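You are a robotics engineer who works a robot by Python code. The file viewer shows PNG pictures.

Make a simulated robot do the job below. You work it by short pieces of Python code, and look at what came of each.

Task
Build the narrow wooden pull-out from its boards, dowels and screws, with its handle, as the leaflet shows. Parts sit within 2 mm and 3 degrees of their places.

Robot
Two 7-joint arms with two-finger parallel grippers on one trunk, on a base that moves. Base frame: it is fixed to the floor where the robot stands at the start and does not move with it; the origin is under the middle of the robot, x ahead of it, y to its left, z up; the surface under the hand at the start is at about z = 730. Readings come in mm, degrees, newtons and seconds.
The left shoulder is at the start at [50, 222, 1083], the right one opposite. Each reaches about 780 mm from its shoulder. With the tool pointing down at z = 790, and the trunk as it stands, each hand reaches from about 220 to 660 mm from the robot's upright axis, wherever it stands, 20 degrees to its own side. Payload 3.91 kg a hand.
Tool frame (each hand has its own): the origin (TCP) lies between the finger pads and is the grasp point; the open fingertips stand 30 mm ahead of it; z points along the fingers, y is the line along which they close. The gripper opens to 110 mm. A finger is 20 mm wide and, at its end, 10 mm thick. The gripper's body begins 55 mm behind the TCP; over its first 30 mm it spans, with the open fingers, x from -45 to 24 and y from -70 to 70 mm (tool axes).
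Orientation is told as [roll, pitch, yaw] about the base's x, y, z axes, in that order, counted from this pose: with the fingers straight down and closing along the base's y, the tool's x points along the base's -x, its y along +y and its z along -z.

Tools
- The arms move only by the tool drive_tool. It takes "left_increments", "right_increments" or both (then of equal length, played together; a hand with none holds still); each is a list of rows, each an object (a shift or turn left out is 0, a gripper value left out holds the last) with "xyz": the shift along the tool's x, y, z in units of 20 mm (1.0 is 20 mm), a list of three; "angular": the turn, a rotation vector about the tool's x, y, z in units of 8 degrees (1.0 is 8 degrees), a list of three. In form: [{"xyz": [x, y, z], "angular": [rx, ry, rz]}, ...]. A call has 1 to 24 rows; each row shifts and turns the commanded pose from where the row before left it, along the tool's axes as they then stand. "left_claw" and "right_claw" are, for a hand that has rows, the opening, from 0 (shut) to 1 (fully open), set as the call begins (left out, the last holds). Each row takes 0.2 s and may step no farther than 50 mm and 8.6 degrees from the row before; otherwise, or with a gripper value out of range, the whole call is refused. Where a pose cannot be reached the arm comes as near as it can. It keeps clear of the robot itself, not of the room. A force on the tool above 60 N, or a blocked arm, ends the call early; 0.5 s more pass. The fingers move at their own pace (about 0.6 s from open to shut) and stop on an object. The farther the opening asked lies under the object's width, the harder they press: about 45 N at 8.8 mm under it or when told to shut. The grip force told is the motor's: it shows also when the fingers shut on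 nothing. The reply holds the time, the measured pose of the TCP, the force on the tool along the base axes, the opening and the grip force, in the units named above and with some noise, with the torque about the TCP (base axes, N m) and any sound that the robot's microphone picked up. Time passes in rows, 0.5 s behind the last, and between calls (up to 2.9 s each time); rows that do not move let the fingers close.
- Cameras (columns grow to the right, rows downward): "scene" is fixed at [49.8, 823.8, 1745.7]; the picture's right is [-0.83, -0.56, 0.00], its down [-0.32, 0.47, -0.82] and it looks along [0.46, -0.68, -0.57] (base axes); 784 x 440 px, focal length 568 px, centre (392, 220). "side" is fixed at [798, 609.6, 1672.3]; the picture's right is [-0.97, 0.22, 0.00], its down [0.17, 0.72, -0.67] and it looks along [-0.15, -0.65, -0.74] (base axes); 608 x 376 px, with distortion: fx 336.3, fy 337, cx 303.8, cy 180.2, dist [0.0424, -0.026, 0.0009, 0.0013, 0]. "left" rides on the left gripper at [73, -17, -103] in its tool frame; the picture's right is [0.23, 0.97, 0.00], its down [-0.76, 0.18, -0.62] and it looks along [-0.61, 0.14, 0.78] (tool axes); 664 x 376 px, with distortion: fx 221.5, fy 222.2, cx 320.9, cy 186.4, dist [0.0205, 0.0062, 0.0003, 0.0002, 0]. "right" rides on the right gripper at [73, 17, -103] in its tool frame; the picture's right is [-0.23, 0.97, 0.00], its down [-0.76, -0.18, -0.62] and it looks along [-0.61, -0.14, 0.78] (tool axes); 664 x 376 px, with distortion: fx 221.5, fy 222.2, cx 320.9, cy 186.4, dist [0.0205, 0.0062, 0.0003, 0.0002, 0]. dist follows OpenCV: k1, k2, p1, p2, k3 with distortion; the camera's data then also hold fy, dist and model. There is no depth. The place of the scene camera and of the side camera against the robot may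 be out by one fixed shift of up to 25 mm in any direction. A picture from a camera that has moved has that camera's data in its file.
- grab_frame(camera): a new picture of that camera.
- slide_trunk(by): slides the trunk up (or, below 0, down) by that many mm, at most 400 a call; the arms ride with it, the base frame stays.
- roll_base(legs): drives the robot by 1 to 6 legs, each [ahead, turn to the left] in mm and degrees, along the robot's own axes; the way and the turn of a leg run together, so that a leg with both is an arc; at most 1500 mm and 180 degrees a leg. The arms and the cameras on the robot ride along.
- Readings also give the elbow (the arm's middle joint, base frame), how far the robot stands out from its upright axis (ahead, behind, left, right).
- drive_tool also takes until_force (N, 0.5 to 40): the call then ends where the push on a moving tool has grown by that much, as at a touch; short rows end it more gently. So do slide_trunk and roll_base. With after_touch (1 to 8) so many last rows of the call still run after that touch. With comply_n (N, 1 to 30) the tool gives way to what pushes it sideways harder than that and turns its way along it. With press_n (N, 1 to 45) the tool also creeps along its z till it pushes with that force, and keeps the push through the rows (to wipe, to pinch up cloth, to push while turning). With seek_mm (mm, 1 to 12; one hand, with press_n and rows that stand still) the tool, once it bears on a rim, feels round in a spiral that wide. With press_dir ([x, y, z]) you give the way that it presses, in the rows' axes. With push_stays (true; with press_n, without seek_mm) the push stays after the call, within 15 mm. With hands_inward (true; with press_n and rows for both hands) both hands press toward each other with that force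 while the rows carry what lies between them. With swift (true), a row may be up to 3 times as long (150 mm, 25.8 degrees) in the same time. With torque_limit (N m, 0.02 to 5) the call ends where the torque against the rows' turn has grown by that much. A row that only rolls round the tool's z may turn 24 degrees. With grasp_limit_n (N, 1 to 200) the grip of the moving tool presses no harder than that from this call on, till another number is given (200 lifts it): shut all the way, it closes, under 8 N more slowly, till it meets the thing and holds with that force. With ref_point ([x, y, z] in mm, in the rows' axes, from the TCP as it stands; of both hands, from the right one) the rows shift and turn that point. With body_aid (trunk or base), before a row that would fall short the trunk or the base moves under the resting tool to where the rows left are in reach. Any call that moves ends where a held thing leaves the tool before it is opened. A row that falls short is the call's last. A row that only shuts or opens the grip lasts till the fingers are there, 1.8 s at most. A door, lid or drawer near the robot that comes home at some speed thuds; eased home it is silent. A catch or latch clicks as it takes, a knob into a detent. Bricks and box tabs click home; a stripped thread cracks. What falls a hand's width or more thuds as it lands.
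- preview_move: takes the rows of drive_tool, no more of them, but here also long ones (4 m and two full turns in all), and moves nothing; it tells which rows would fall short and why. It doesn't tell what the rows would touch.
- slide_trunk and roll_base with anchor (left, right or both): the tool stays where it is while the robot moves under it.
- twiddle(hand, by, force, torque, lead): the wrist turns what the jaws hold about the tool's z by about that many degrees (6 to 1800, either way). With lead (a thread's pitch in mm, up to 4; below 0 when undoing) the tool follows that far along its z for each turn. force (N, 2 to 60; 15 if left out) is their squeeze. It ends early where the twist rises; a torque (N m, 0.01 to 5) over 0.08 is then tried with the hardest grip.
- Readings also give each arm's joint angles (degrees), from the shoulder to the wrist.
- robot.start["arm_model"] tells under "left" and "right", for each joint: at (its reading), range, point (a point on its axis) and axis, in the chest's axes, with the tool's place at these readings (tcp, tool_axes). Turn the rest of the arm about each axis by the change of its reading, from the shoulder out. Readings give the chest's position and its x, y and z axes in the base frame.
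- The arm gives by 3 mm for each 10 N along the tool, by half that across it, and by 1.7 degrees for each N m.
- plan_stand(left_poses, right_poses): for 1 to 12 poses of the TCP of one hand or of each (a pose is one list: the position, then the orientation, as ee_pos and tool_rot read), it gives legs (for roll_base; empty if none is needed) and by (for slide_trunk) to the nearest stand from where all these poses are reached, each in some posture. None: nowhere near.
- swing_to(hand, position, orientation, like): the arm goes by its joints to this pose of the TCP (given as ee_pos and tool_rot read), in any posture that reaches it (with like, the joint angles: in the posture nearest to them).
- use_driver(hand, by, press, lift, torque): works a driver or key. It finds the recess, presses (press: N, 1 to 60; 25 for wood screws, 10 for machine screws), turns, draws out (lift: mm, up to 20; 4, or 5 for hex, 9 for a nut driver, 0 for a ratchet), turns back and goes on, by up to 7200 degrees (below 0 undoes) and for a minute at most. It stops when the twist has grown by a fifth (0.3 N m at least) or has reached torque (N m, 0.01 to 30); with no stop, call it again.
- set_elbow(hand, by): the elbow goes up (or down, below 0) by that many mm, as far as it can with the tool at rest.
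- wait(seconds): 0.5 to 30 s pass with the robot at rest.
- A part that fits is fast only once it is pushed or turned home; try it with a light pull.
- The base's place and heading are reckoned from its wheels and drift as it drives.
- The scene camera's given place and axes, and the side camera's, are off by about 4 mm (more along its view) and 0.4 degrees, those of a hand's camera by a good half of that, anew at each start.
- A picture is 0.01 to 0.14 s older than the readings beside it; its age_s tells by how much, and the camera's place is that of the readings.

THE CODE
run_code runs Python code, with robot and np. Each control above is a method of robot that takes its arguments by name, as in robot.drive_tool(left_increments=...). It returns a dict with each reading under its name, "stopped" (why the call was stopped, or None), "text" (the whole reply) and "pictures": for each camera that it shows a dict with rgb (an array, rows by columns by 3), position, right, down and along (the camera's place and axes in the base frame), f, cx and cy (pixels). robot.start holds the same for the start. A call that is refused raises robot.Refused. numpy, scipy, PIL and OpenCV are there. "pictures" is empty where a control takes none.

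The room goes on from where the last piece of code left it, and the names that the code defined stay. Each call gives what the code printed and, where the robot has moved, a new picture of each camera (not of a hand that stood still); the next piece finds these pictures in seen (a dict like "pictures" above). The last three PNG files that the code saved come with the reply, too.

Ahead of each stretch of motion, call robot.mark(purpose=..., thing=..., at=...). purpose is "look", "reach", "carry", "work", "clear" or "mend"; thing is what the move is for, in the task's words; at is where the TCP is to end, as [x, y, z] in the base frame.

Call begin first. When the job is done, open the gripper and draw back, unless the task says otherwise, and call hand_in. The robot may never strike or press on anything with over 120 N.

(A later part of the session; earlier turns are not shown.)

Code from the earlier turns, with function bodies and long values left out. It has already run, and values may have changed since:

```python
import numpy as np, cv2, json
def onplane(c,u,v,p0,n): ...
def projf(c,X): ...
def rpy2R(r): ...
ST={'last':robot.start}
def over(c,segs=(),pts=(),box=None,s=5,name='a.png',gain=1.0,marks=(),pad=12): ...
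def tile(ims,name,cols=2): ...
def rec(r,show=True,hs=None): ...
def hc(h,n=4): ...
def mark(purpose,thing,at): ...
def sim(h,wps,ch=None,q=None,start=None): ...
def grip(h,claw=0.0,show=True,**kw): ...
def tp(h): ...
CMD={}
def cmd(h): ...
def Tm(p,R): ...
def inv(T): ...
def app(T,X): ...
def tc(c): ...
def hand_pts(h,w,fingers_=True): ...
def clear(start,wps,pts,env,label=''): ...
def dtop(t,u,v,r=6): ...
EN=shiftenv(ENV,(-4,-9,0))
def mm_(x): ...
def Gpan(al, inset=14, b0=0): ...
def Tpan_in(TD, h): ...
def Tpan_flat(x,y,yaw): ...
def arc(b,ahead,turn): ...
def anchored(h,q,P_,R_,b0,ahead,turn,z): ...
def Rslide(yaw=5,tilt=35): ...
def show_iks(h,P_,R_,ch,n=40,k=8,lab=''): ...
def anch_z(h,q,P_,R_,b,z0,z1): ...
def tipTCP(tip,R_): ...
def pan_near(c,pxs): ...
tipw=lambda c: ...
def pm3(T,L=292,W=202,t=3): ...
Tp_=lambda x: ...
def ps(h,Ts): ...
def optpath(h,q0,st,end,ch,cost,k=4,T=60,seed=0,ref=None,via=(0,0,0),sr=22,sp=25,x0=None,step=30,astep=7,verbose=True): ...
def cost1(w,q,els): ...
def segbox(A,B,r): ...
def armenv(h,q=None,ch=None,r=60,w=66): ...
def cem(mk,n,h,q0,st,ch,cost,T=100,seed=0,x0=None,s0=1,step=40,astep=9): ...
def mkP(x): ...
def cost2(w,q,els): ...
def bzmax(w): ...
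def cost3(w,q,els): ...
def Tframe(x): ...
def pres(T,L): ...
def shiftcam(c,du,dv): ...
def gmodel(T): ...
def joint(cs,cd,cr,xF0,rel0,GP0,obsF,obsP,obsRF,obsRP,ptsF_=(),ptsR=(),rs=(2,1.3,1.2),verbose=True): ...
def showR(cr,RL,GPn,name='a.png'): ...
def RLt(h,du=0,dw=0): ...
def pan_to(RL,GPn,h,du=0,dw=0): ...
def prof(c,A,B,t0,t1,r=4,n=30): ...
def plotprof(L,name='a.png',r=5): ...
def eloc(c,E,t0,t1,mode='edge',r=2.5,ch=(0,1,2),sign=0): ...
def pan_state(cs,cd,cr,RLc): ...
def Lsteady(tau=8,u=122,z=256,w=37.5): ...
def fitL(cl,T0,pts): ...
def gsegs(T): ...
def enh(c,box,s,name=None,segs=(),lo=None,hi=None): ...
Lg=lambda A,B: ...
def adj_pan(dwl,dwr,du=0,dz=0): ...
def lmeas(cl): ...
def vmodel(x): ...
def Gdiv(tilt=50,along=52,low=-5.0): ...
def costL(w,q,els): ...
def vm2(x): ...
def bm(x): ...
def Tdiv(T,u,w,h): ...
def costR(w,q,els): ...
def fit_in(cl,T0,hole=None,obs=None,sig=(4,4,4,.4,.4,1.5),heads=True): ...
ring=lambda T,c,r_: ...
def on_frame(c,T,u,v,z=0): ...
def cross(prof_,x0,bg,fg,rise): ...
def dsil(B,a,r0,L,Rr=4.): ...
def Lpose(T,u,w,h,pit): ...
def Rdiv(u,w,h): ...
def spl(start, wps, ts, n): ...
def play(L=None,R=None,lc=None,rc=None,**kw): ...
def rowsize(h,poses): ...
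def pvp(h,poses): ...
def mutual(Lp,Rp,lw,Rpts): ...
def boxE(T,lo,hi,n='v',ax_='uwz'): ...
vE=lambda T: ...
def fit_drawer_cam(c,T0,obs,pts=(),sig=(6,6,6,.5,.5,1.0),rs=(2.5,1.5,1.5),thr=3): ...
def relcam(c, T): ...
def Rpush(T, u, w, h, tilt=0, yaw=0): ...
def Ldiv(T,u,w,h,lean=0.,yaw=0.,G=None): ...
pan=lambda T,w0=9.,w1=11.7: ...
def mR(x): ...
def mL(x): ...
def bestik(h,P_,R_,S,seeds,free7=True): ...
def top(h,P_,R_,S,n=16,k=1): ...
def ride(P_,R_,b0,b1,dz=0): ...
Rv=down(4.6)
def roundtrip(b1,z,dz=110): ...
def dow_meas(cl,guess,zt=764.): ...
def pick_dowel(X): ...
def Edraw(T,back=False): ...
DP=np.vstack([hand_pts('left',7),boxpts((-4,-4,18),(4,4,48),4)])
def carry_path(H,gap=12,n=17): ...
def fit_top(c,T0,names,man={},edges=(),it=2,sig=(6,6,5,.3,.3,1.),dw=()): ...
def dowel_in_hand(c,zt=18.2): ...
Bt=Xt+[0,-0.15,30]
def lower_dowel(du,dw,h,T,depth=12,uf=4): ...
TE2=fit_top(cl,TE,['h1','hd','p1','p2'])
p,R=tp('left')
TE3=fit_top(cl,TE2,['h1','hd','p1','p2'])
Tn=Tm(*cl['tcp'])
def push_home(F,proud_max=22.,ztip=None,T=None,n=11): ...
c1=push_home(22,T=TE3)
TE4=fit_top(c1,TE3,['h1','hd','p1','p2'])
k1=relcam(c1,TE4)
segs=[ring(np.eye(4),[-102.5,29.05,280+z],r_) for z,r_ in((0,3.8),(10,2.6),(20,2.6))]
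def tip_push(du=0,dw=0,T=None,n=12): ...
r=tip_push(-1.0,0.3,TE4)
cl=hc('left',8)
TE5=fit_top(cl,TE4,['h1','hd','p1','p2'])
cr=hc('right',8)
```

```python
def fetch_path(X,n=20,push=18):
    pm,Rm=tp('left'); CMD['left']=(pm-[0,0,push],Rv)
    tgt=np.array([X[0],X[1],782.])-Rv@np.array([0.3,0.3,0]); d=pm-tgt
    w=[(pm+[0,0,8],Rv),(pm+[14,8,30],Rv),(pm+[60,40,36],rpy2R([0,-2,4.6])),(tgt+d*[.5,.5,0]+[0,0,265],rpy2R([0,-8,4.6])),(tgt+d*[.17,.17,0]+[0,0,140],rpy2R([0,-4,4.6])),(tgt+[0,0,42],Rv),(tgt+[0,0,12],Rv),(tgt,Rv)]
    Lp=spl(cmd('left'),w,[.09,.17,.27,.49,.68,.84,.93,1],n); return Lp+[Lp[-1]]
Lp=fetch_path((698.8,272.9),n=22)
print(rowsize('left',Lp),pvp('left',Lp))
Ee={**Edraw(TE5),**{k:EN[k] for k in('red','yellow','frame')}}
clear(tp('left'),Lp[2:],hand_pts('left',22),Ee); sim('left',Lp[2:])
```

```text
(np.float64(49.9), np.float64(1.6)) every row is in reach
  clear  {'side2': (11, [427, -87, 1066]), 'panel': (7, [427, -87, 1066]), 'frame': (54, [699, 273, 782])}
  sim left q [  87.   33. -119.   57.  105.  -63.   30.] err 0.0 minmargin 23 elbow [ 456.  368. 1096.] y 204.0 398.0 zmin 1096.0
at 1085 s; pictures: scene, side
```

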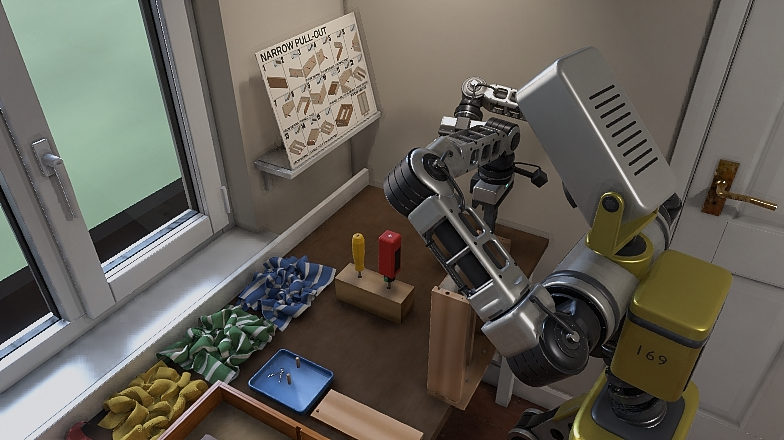

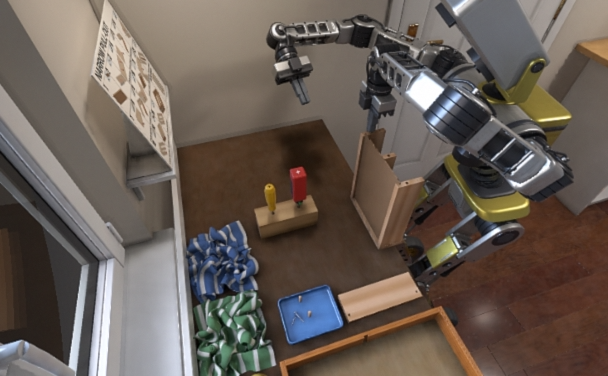

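```python
def fetch(X):
    pm,Rm=tp('left'); CMD['left']=(pm-[0,0,18],Rv)
    tgt=np.array([X[0],X[1],782.])-Rv@np.array([0.3,0.3,0]); d=pm-tgt
    mark('reach','dowel',tgt)
    r=play(L=[(pm+[0,0,-6],Rv),(pm+[0,0,10],Rv),(pm+[8,5,28],Rv)])
    if r['stopped']: return
    CMD.pop('left',None)
    w=[(pm+[60,40,36],rpy2R([0,-2,4.6])),(tgt+d*[.5,.5,0]+[0,0,265],rpy2R([0,-8,4.6])),(tgt+d*[.17,.17,0]+[0,0,140],rpy2R([0,-4,4.6])),(tgt+[0,0,42],Rv),(tgt+[0,0,12],Rv),(tgt,Rv)]
    Lp=spl(cmd('left'),w,[.12,.38,.6,.8,.91,1],20); Lp.append(Lp[-1]); print(rowsize('left',Lp))
    if pvp('left',Lp)!='every row is in reach': print('PV',pvp('left',Lp)); return
    r=play(L=Lp,lc=0.2); return hc('left',6)
cl=fetch((698.8,272.9))
t_,X=dow_meas(cl,(698.8,272.9)); print(t_,X.round(1),'in tool',app(inv(Tm(*cl['tcp'])),X).round(1))
over(cl,box=(280,100,380,190),s=9,name='a.png',segs=[ring(np.eye(4),[698.8,272.9,764],2.6),ring(np.eye(4),[698.8,272.9,738],4)]);
```

```text
t=1085.6 stopped=None
  L p=[ 433.9  -82.  1091.5] rpy=[-0.2 -0.1  4.8] F=[0.4, -0.2, 0.2] T=[0.01, -0.01, -0.02] w=0.0 g=33.2 q=[127, 1, -97, 93, 127, -84, 96] el=[426, 206, 1302]
  | stops so far: 2, the hardest at 65 N
  err left [1.  0.1 2.3] 0.27
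(np.float64(48.2), np.float64(1.5))
t=1090.1 stopped=None
  L p=[701.4 273.4 783.9] rpy=[0.1 0.  4.3] F=[0.0, 0.4, -0.2] T=[0.0, 0.01, 0.0] w=22.1 g=0.1 q=[85, 33, -116, 56, 103, -64, 29] el=[458, 366, 1093]
  | stops so far: 2, the hardest at 65 N
  err left [-2.3 -0.8 -1.9] 0.33
[325.61 160.01] [698.9 273.7 764. ] in tool [ 2.4  0.5 19.9]
at 1090 s; pictures: scene, left, side, a.png
```

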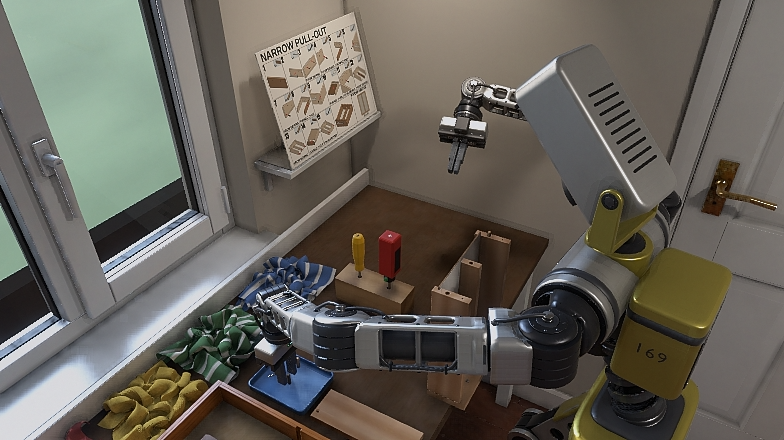

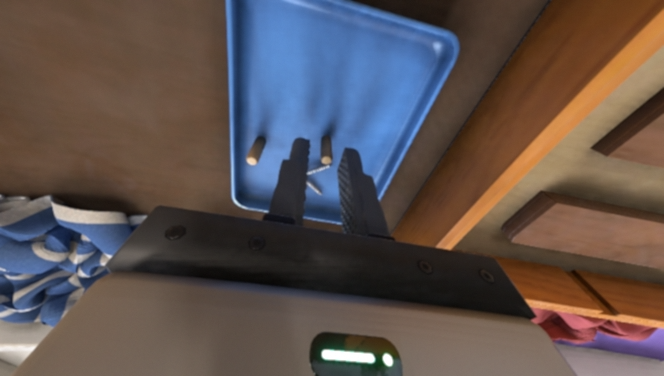

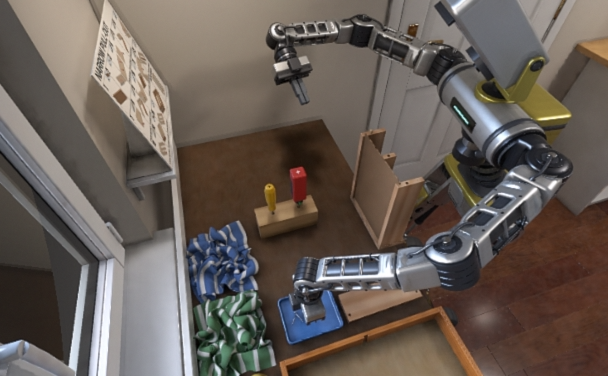

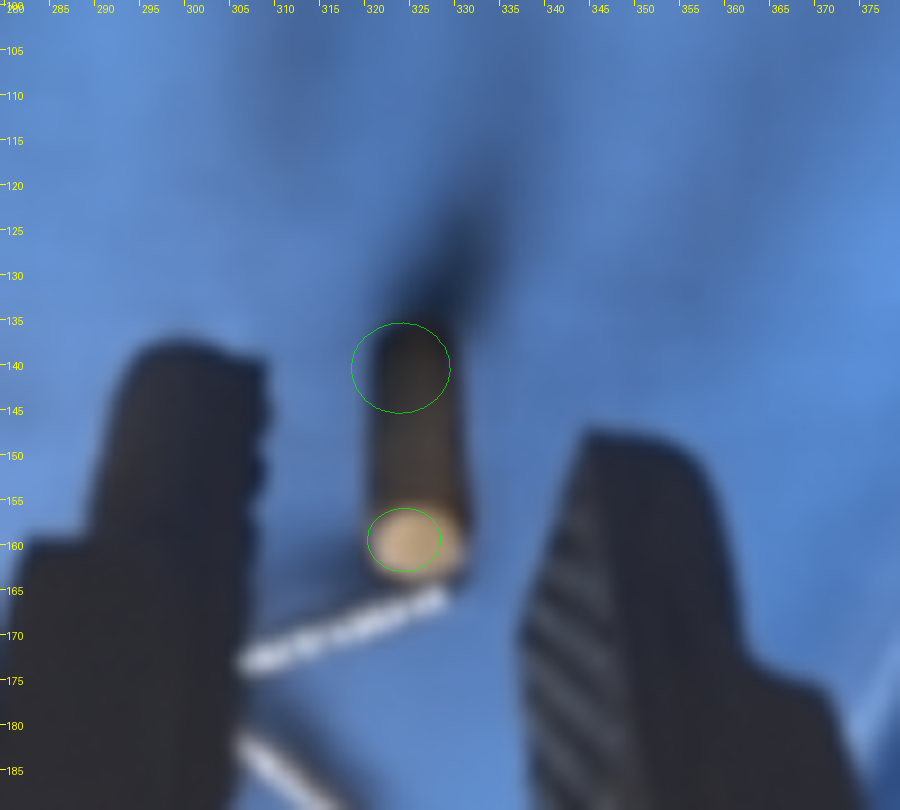

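```python
def pinch_and_carry(cl,X,H,T):
    Xi=app(inv(Tm(*cl['tcp'])),X); p,R=cmd('left'); d=R@(Xi-[0.3,0.4,17.5]); print('corr',d.round(1))
    if np.linalg.norm(d)>1.5: play(L=[(p+d,R)],lc=0.16)
    c0=hc('left',4)
    grip('left',0.0); c1=hc('left',6); zt=c1['tcp'][0][2]-764
    if not 5<ST['last']['left_grip_width']<8: print('no dowel'); return c1,None,zt
    CMD.pop('left',None)
    Lp=carry_path(H,n=19); Ee={**Edraw(T),**{k:EN[k] for k in('red','yellow','frame')}}
    print(rowsize('left',Lp)); clear(cmd('left'),Lp,DP,Ee)
    t=pvp('left',Lp)
    if t!='every row is in reach' or rowsize('left',Lp)[0]>49.9: print(t); return c1,None,zt
    mark('carry','dowel',Lp[-1][0]); play(L=Lp)
    return c1,hc('left',8),zt
Hd=app(TE5,[0,32.7,280]); Hd[2]=1024.5
cl_pick2,cl,zt=pinch_and_carry(cl,X,Hd,TE5); print(zt)
over(cl,box=(0,0,664,376),s=2,name='a.png'); tile([enh(cl_pick2,(305,120,345,180),12),enh(cl,(305,120,345,180),12)],'b.png')
```

```text
corr [-2.1 -0.1 -2.4]
t=1090.8 stopped=None
  L p=[699.5 274.6 779.9] rpy=[ 0.  -0.   4.3] F=[0.2, -0.3, 0.4] T=[-0.02, 0.01, -0.02] w=18.2 g=0.1 q=[85, 33, -116, 56, 103, -64, 30] el=[455, 369, 1094]
  | stops so far: 2, the hardest at 65 N
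  err left [-2.5 -2.1 -0.3] 0.29
t=1091.4 stopped=None
  L p=[699.5 275.  779.9] rpy=[ 0.1 -0.   4.3] F=[-0.3, 1.1, 2.8] T=[0.04, -0.01, 0.03] w=5.8 g=45.2 q=[85, 33, -116, 56, 103, -64, 30] el=[455, 369, 1094]
  | stops so far: 2, the hardest at 65 N
(np.float64(42.2), np.float64(1.8))
  clear  {'panel': (17, [414, 14, 1084]), 'div': (11, [414, 14, 1084]), 'frame': (51, [699, 275, 780])}
t=1095.9 stopped=None
  L p=[ 414.6   11.8 1084.3] rpy=[-0.   0.1  4.8] F=[0.6, 0.0, -0.1] T=[-0.01, -0.02, -0.02] w=5.8 g=45.2 q=[131, 19, -99, 114, 128, -80, 97] el=[412, 303, 1310]
  | stops so far: 2, the hardest at 65 N
  err left [-0.2  2.4  0.2] 0.25
15.862522390998492
at 1096 s; pictures: scene, left, side, a.png, b.png
```

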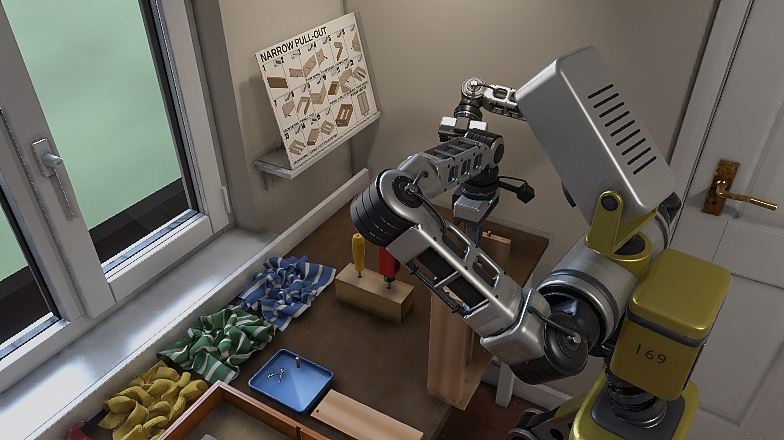

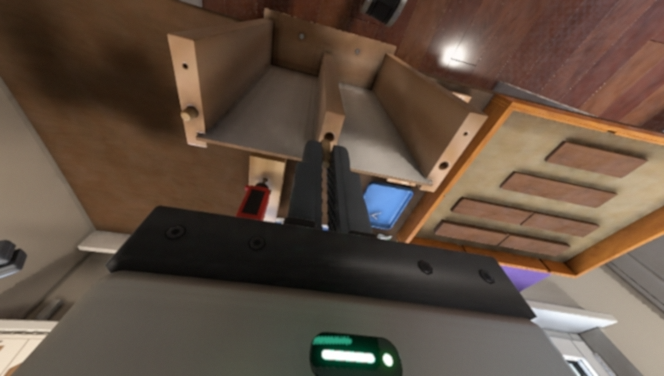

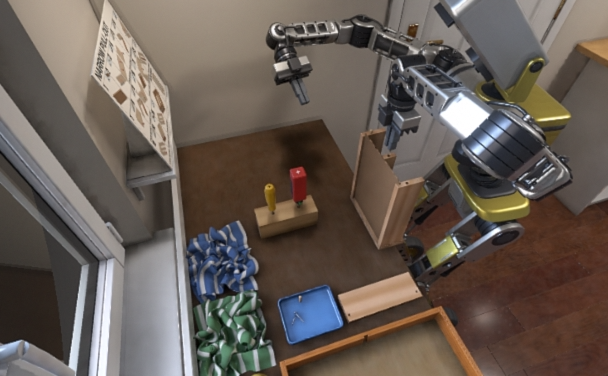

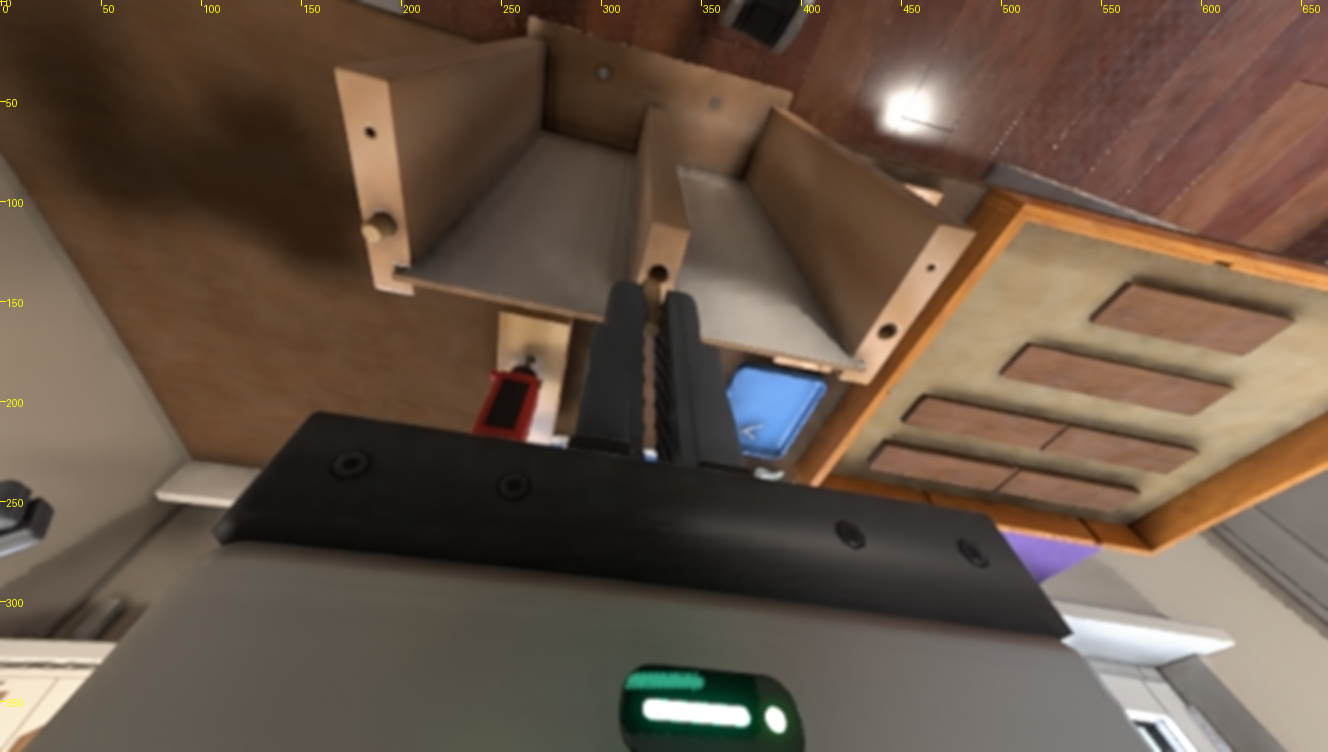

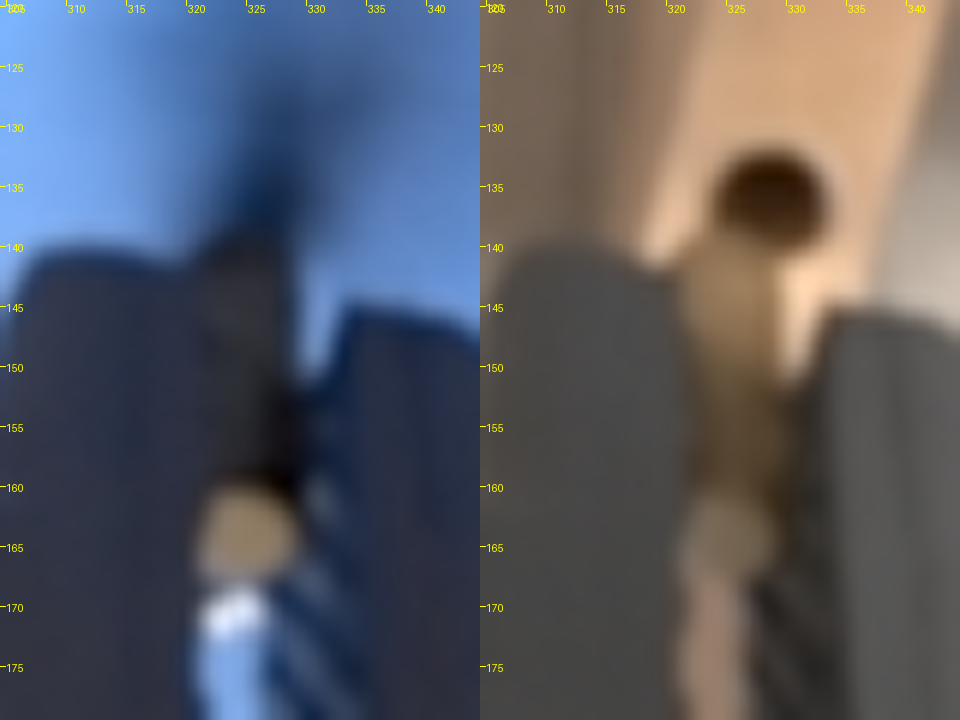

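```python
T0=fit_top(cl,TE5,[],man={'p2':((185,66),.5),'hd':((328.7,136.3),.5),'h1':((443.5,165),.5),'p1':((465,133.5),.5)},it=1)
TE=fit_top(cl,T0,['h1','p1','p2'],man={'hd':((328.8,136.3),.2)}); Tn=Tm(*cl['tcp']); t_=tc(cl)
Xt=onplane(t_,325.0,164.3,[0,0,16.8],[0,0,1.]); Bt=Xt+[0,0,30]; print(Bt.round(2))
ft=app(inv(TE)@Tn,Bt); hr=on_frame(cl,TE,328.8,136.3,280); print('foot',ft.round(2),'hole',hr.round(2),app(TE,[0,0,280]).round(1))
segs=[ring(np.eye(4),Xt,2.6),ring(np.eye(4),Bt-[0,0,4],3.7),ring(np.eye(4),Bt,2.6),ring(inv(Tn)@TE,[0,32.7,280],3.7),ring(inv(Tn)@TE,[-102.5,29.05,290],2.6),ring(inv(Tn)@TE,[-102.5,29.05,280],3.7)]
tile([enh(t_,(308,125,342,175),14,segs=segs),enh(t_,(170,90,210,140),14,segs=segs)],'a.png')
```

```text
fit [ 2.11 -0.55 -1.6   0.02 -0.08  0.12] {'p2': [0.02, -0.13], 'hd': [0.09, 0.43], 'h1': [-0.34, 0.14], 'p1': [0.18, -0.38]}
fit [-0.1   0.03 -0.13  0.15 -0.02 -0.04] {'h1': [-0.12, -0.02], 'p1': [0.11, -0.28], 'p2': [0.12, -0.2], 'hd': [-0.1, 0.35]}
[ 1.17  0.36 46.8 ]
foot [ -4.01  34.41 293.9 ] hole [ -0.01  33.02 280.  ] [ 447.4   18.8 1023.8]
at 1096 s; pictures: a.png
```

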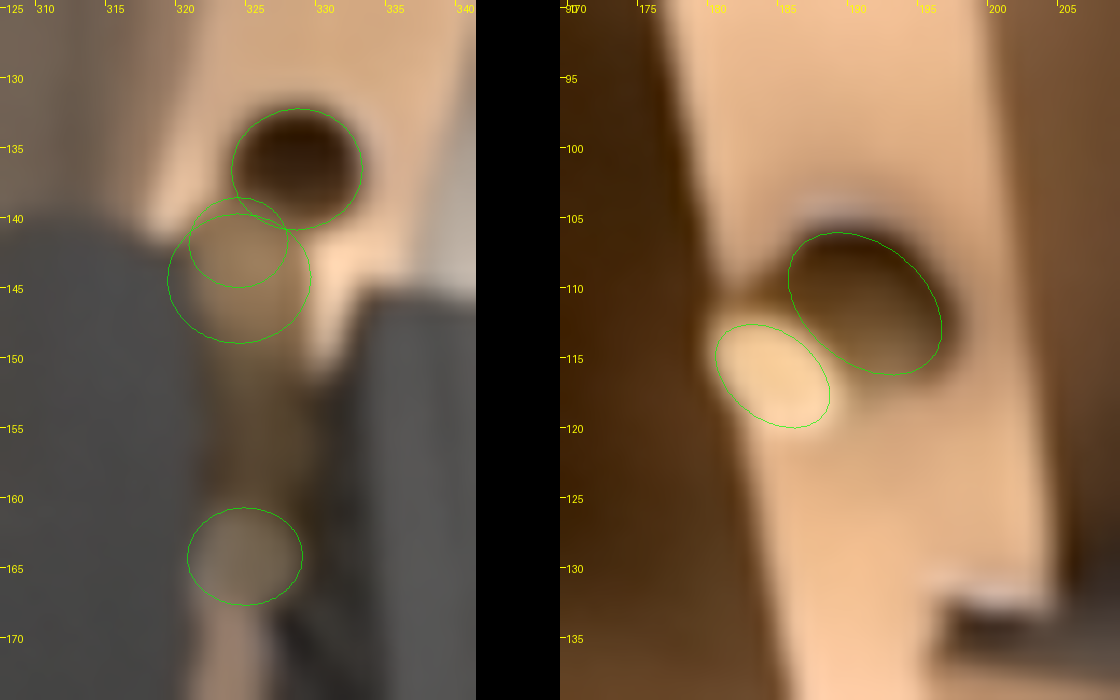

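```python
r=lower_dowel(4.0,-1.8,13.9,TE)
cl=hc('left',8); TE2=fit_top(cl,TE,['h1','p1','p2'],man={(-102.5,29.05,290):(dtop(cl,*projf(cl,app(TE,[-102.5,29.05,290]))[0],6),.6)}); Tn=Tm(*cl['tcp'])
print('foot in drawer',app(inv(TE2)@Tn,Bt).round(2),app(TE2,[0,0,280]).round(1))
segs=[ring(np.eye(4),Xt,2.6),ring(np.eye(4),Bt-[0,0,4],3.7),ring(np.eye(4),Bt,2.6)]
tile([enh(tc(cl),(308,125,342,175),14,segs=segs+[ring(inv(Tn)@TE2,[0,32.7,280],3.7)]),enh(tc(cl),(308,125,342,175),14)],'a.png')
```

```text
t=1098.3 stopped=stopped in row 10 (left hand): the force on the tool changed by as much as was asked; the commanded pose now lies on the row's line, as far along as the tool got
  L p=[ 415.7   15.1 1067.2] rpy=[-0.   0.2  4.7] F=[-0.6, 0.0, -1.2] T=[0.01, -0.01, 0.03] w=5.8 g=44.9 q=[130, 19, -100, 116, 126, -78, 98] el=[416, 302, 1300]
  | stops so far: 2, the hardest at 65 N | stopped in row 10 (left hand): the force on the tool changed by as much as was asked; the commanded pose now lies on the row's line, as far along as the tool got
  err left [ 0.2  3.2 -8.6] 0.18
went 17.2 of gap 13.9
fit [-0.4   0.63  0.22  0.15  0.19 -0.19] {'h1': [-0.13, 0.03], 'p1': [0.14, -0.07], 'p2': [0.22, 0.17], (-102.5, 29.05, 290): [-1.53, -0.87]}
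foot in drawer [ -0.47  32.56 276.43] [ 446.8   18.3 1024. ]
at 1098 s; pictures: scene, left, side, a.png
```

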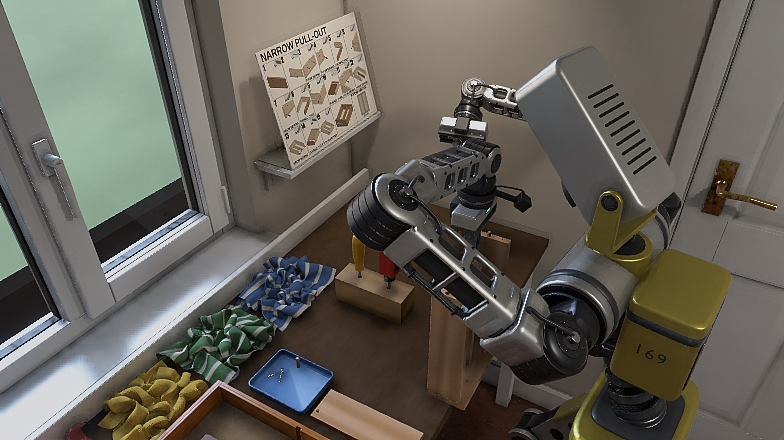

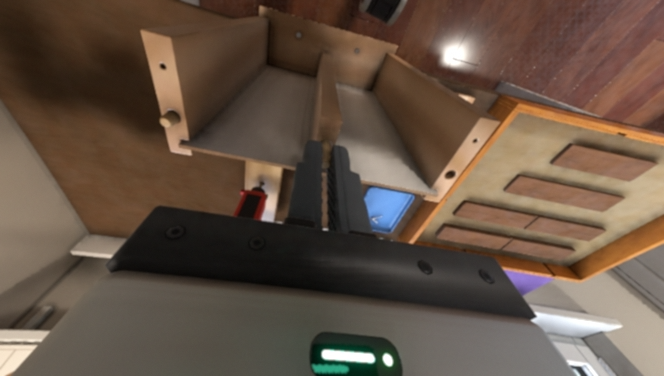

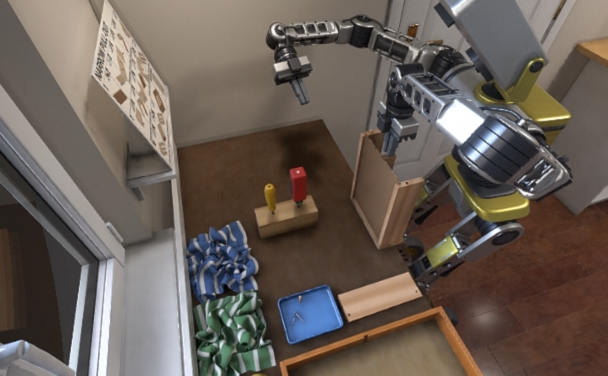

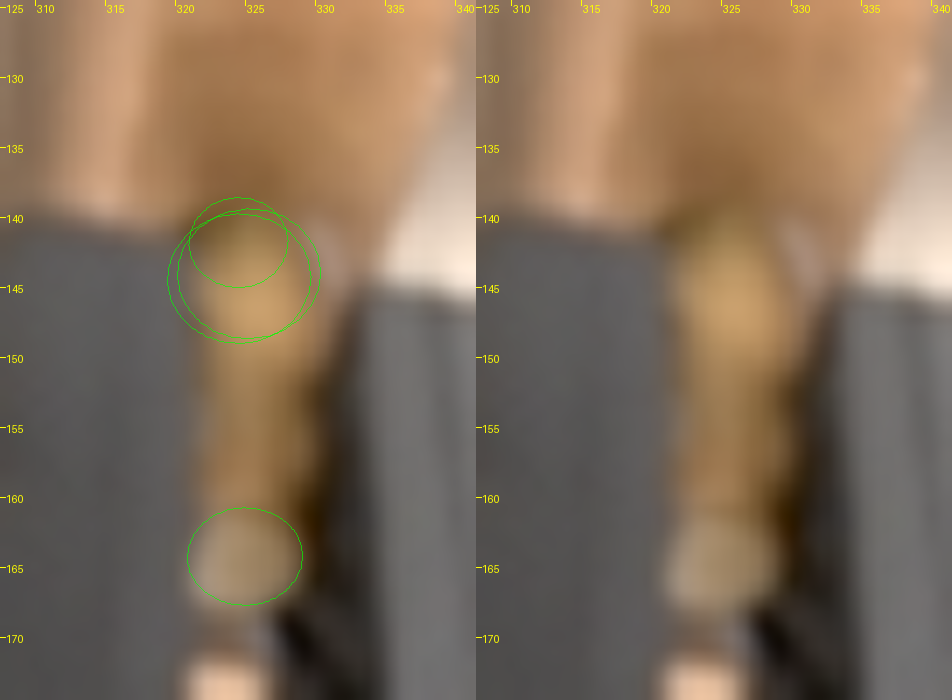

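```python
p,R=tp('left'); mark('work','dowel',p+[0,0,-11])
r=robot.drive_tool(left_increments=[{'xyz':[0,0,0]}]*6,press_n=28); rec(r,True,['left']); CMD.pop('left',None)
print('went',(p-tp('left')[0]).round(1))
c1=push_home(r['left_ft_force'][2]*1.3,proud_max=24,T=TE2)
TE4=fit_top(c1,TE2,['h1','p1','p2']); k1=relcam(c1,TE4)
segs=[ring(np.eye(4),[0,32.7,280+z],r_) for z,r_ in((0,3.8),(10,2.6),(20,2.6))]
tile([enh(k1,(300,115,350,175),11,segs=segs),enh(k1,(300,115,350,175),11)],'a.png'); print(app(inv(TE4)@Tm(*c1['tcp']),[0,0,30]).round(1))
```

```text
t=1099.8 stopped=None
  L p=[ 416.2   14.6 1056.9] rpy=[-0.1 -0.2  4.7] F=[-0.4, 1.8, 22.2] T=[0.05, 0.03, -0.01] w=6.0 g=44.7 q=[129, 19, -101, 116, 124, -77, 99] el=[418, 301, 1300]
  | stops so far: 2, the hardest at 65 N
went [-0.5  0.5 10.3]
t=1100.4 stopped=None
  L p=[ 416.4   15.7 1058.7] rpy=[ 0.1 -0.   4.7] F=[-0.5, -1.1, -2.6] T=[-0.02, -0.09, 0.0] w=6.1 g=45.2 q=[129, 19, -101, 116, 124, -78, 99] el=[418, 301, 1300]
  | stops so far: 2, the hardest at 65 N
  err left [-0.2 -1.1  8.6] 0.29
unloaded F [-0.5, -1.1, -2.6]
t=1101.7 stopped=None
  L p=[ 415.9   14.8 1083.5] rpy=[ 0.1 -0.1  4.8] F=[-0.4, -0.3, 0.1] T=[-0.03, 0.01, -0.03] w=16.2 g=0.0 q=[130, 19, -99, 114, 127, -81, 98] el=[416, 302, 1303]
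  | stops so far: 2, the hardest at 65 N
  err left [ 0.2 -0.2  7. ] 0.27
fit [-0.31 -0.39  0.85 -0.    0.03  0.08] {'h1': [-0.1, 0.07], 'p1': [0.07, -0.07], 'p2': [0.01, 0.0]}
[ -0.9  31.3 308.7]
at 1102 s; pictures: scene, left, side, a.png
```

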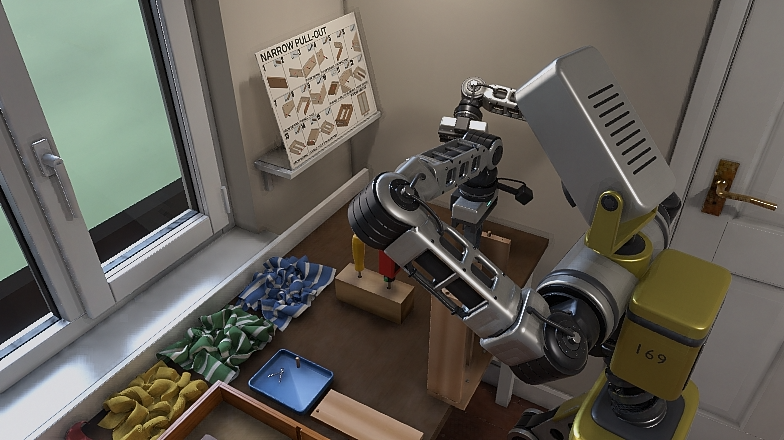

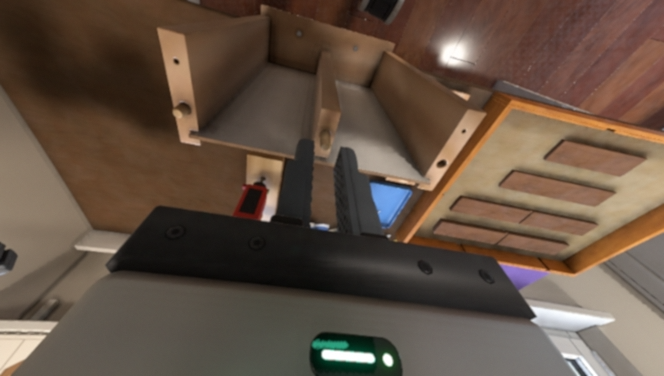

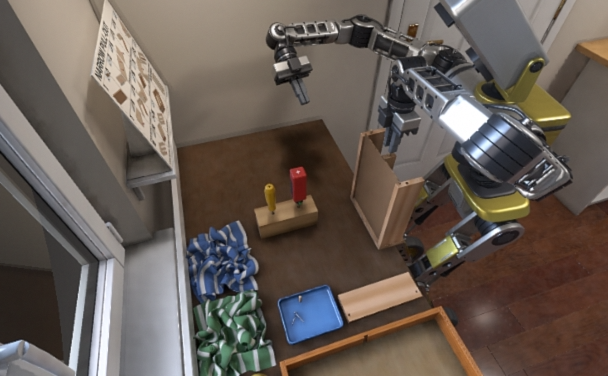

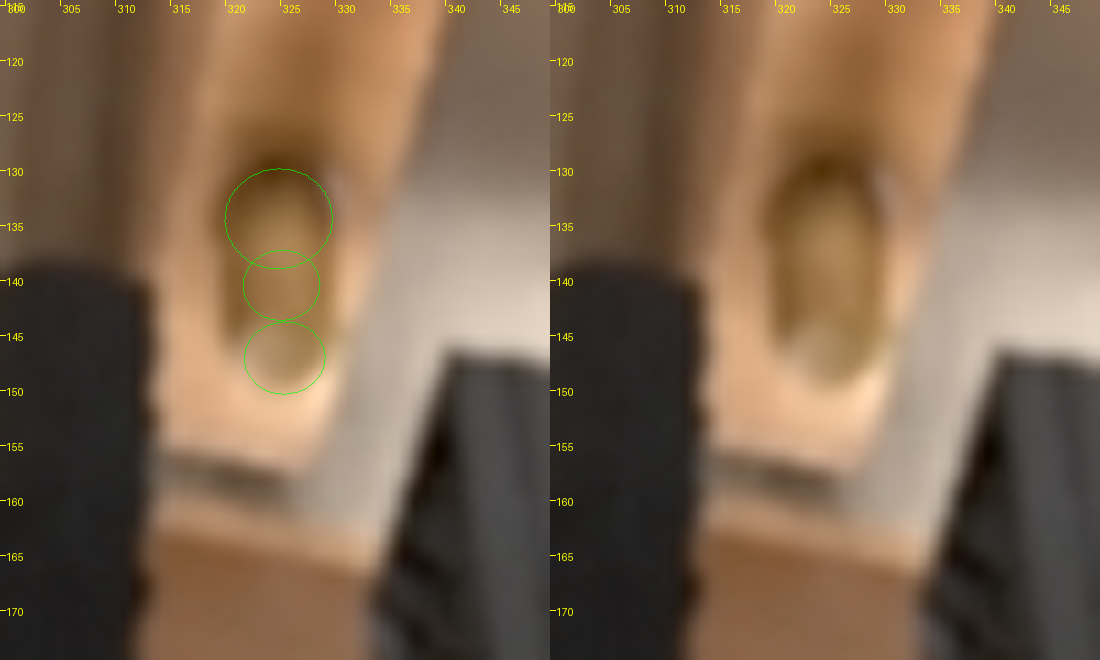

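```python
r=tip_push(0.7,1.0,TE4,n=13)
cl=hc('left',8); TE5=fit_top(cl,TE4,['h1','p1','p2']); print('tips',app(inv(TE5)@Tm(*cl['tcp']),[0,0,30]).round(1))
```

```text
t=1104.4 stopped=None
  L p=[ 414.4   14.4 1066.1] rpy=[-0.6 -0.7  4.9] F=[0.0, 1.5, 43.3] T=[0.03, 0.04, -0.07] w=0.2 g=33.6 q=[129, 19, -100, 116, 124, -78, 99] el=[419, 303, 1298]
  | stops so far: 2, the hardest at 65 N
fit [ 0.59  0.1   0.07 -0.06  0.01  0.05] {'h1': [-0.17, 0.02], 'p1': [0.14, -0.03], 'p2': [0.01, 0.01]}
tips [ -2.   32.5 291.2]
at 1104 s; pictures: scene, left, side
```

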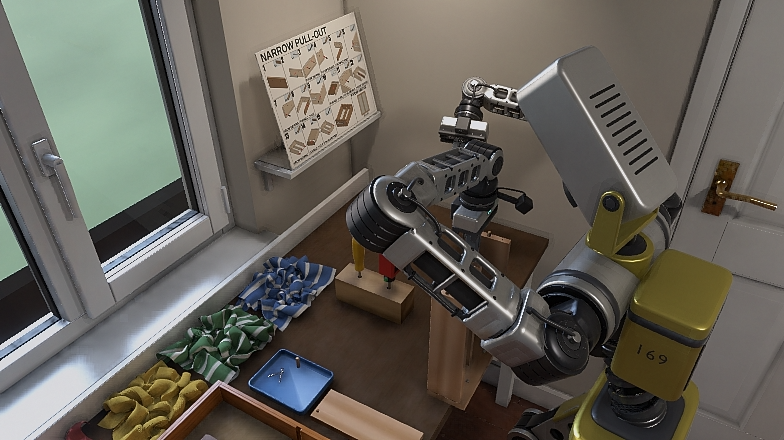

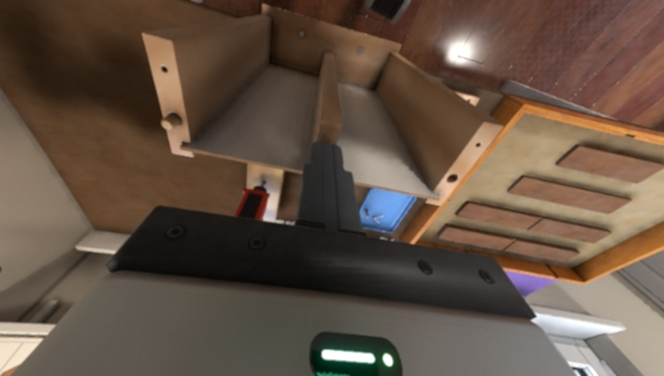

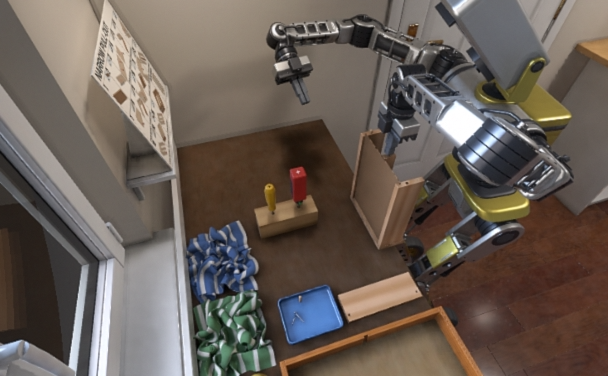

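```python
cl=fetch((710.7,229.2))
t_,X=dow_meas(cl,(711.7,229.2)); print(t_,X.round(1),'in tool',app(inv(Tm(*cl['tcp'])),X).round(1))
over(cl,box=(280,100,380,190),s=9,name='a.png',segs=[ring(np.eye(4),X,2.6),ring(np.eye(4),X-[0,0,26],4)]);
```

```text
t=1105.4 stopped=None
  L p=[ 421.    21.  1092.7] rpy=[ 0.2 -0.2  4.7] F=[-0.9, -1.2, -0.4] T=[-0.02, 0.0, -0.03] w=0.2 g=33.4 q=[130, 21, -97, 113, 127, -84, 97] el=[414, 305, 1302]
  | stops so far: 2, the hardest at 65 N
  err left [ 1.4 -1.6  1.3] 0.3
(np.float64(43.3), np.float64(1.5))
t=1110.6 stopped=None
  L p=[710.8 228.2 781. ] rpy=[-0.2  0.2  4.4] F=[0.1, 0.3, -0.3] T=[0.0, 0.01, -0.02] w=21.9 g=0.0 q=[84, 26, -115, 51, 104, -66, 32] el=[466, 333, 1084]
  | stops so far: 2, the hardest at 65 N
  err left [0.3 0.8 1. ] 0.36
[323.45 167.53] [712.2 228.2 764. ] in tool [-1.5 -0.  17. ]
at 1111 s; pictures: scene, left, side, a.png
```

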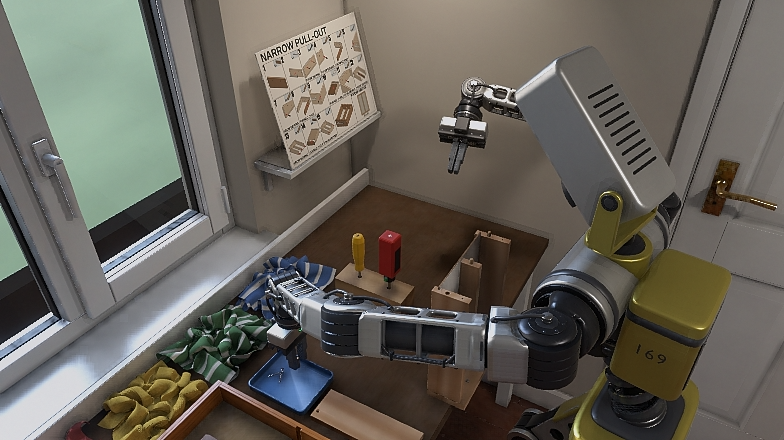

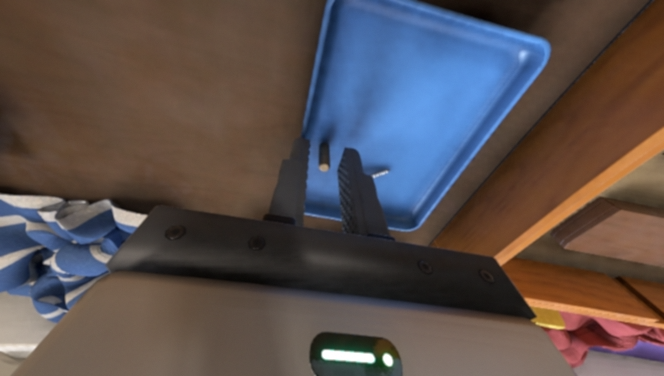

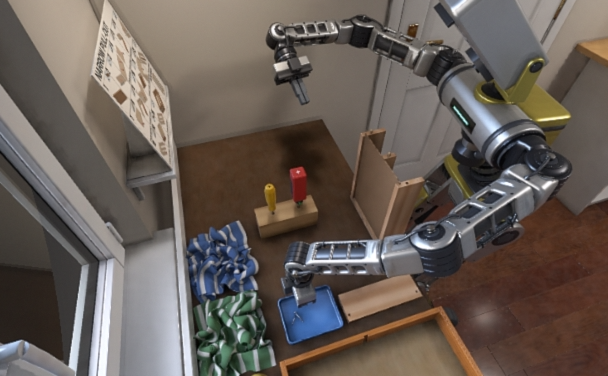

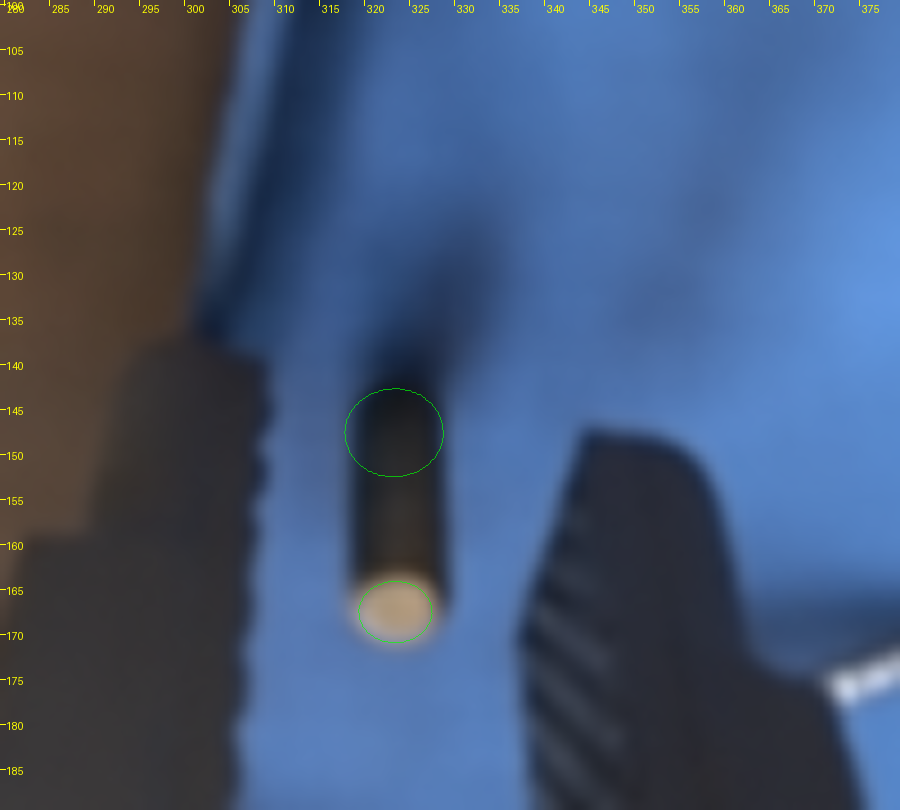

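```python
Hd=app(TE5,[102.5,29.05,280]); Hd[2]=1024.5; print(Hd)
sim('left',carry_path(Hd,n=19))
Xn=app(Tm(*cl['tcp']),[0.3,0.4,17.5])
cl_pick2,cl,zt=pinch_and_carry(cl,Xn,Hd+[0,2,0],TE5); print(zt)
over(cl,box=(0,0,664,376),s=2,name='a.png'); tile([enh(cl_pick2,(305,120,345,180),12),enh(cl,(305,120,345,180),12)],'b.png')
```

```text
[ 410.    118.51 1024.5 ]
  sim left q [ 134.   41. -101.  128.  127.  -86.   91.] err 0.0 minmargin 16 elbow [ 375.  405. 1283.] y 340.0 425.0 zmin 1097.0
corr [-0. -0. -0.]
t=1111.1 stopped=None
  L p=[710.8 228.2 781. ] rpy=[-0.2  0.2  4.4] F=[0.4, 0.6, 0.7] T=[0.0, 0.0, -0.04] w=6.2 g=45.1 q=[84, 26, -115, 51, 104, -66, 32] el=[470, 335, 1085]
  | stops so far: 2, the hardest at 65 N
(np.float64(37.7), np.float64(1.8))
  clear  {'side1': (12, [410, 121, 1084]), 'panel': (14, [410, 121, 1084])}
t=1115.3 stopped=None
  L p=[ 410.9  118.6 1084.9] rpy=[0.1 0.1 5. ] F=[0.1, 0.2, 0.0] T=[0.0, 0.04, 0.02] w=6.2 g=45.4 q=[134, 41, -101, 127, 127, -86, 91] el=[376, 406, 1286]
  | stops so far: 2, the hardest at 65 N
  err left [-0.9  1.9 -0.4] 0.47
17.0166776455427
at 1115 s; pictures: scene, left, side, a.png, b.png
```

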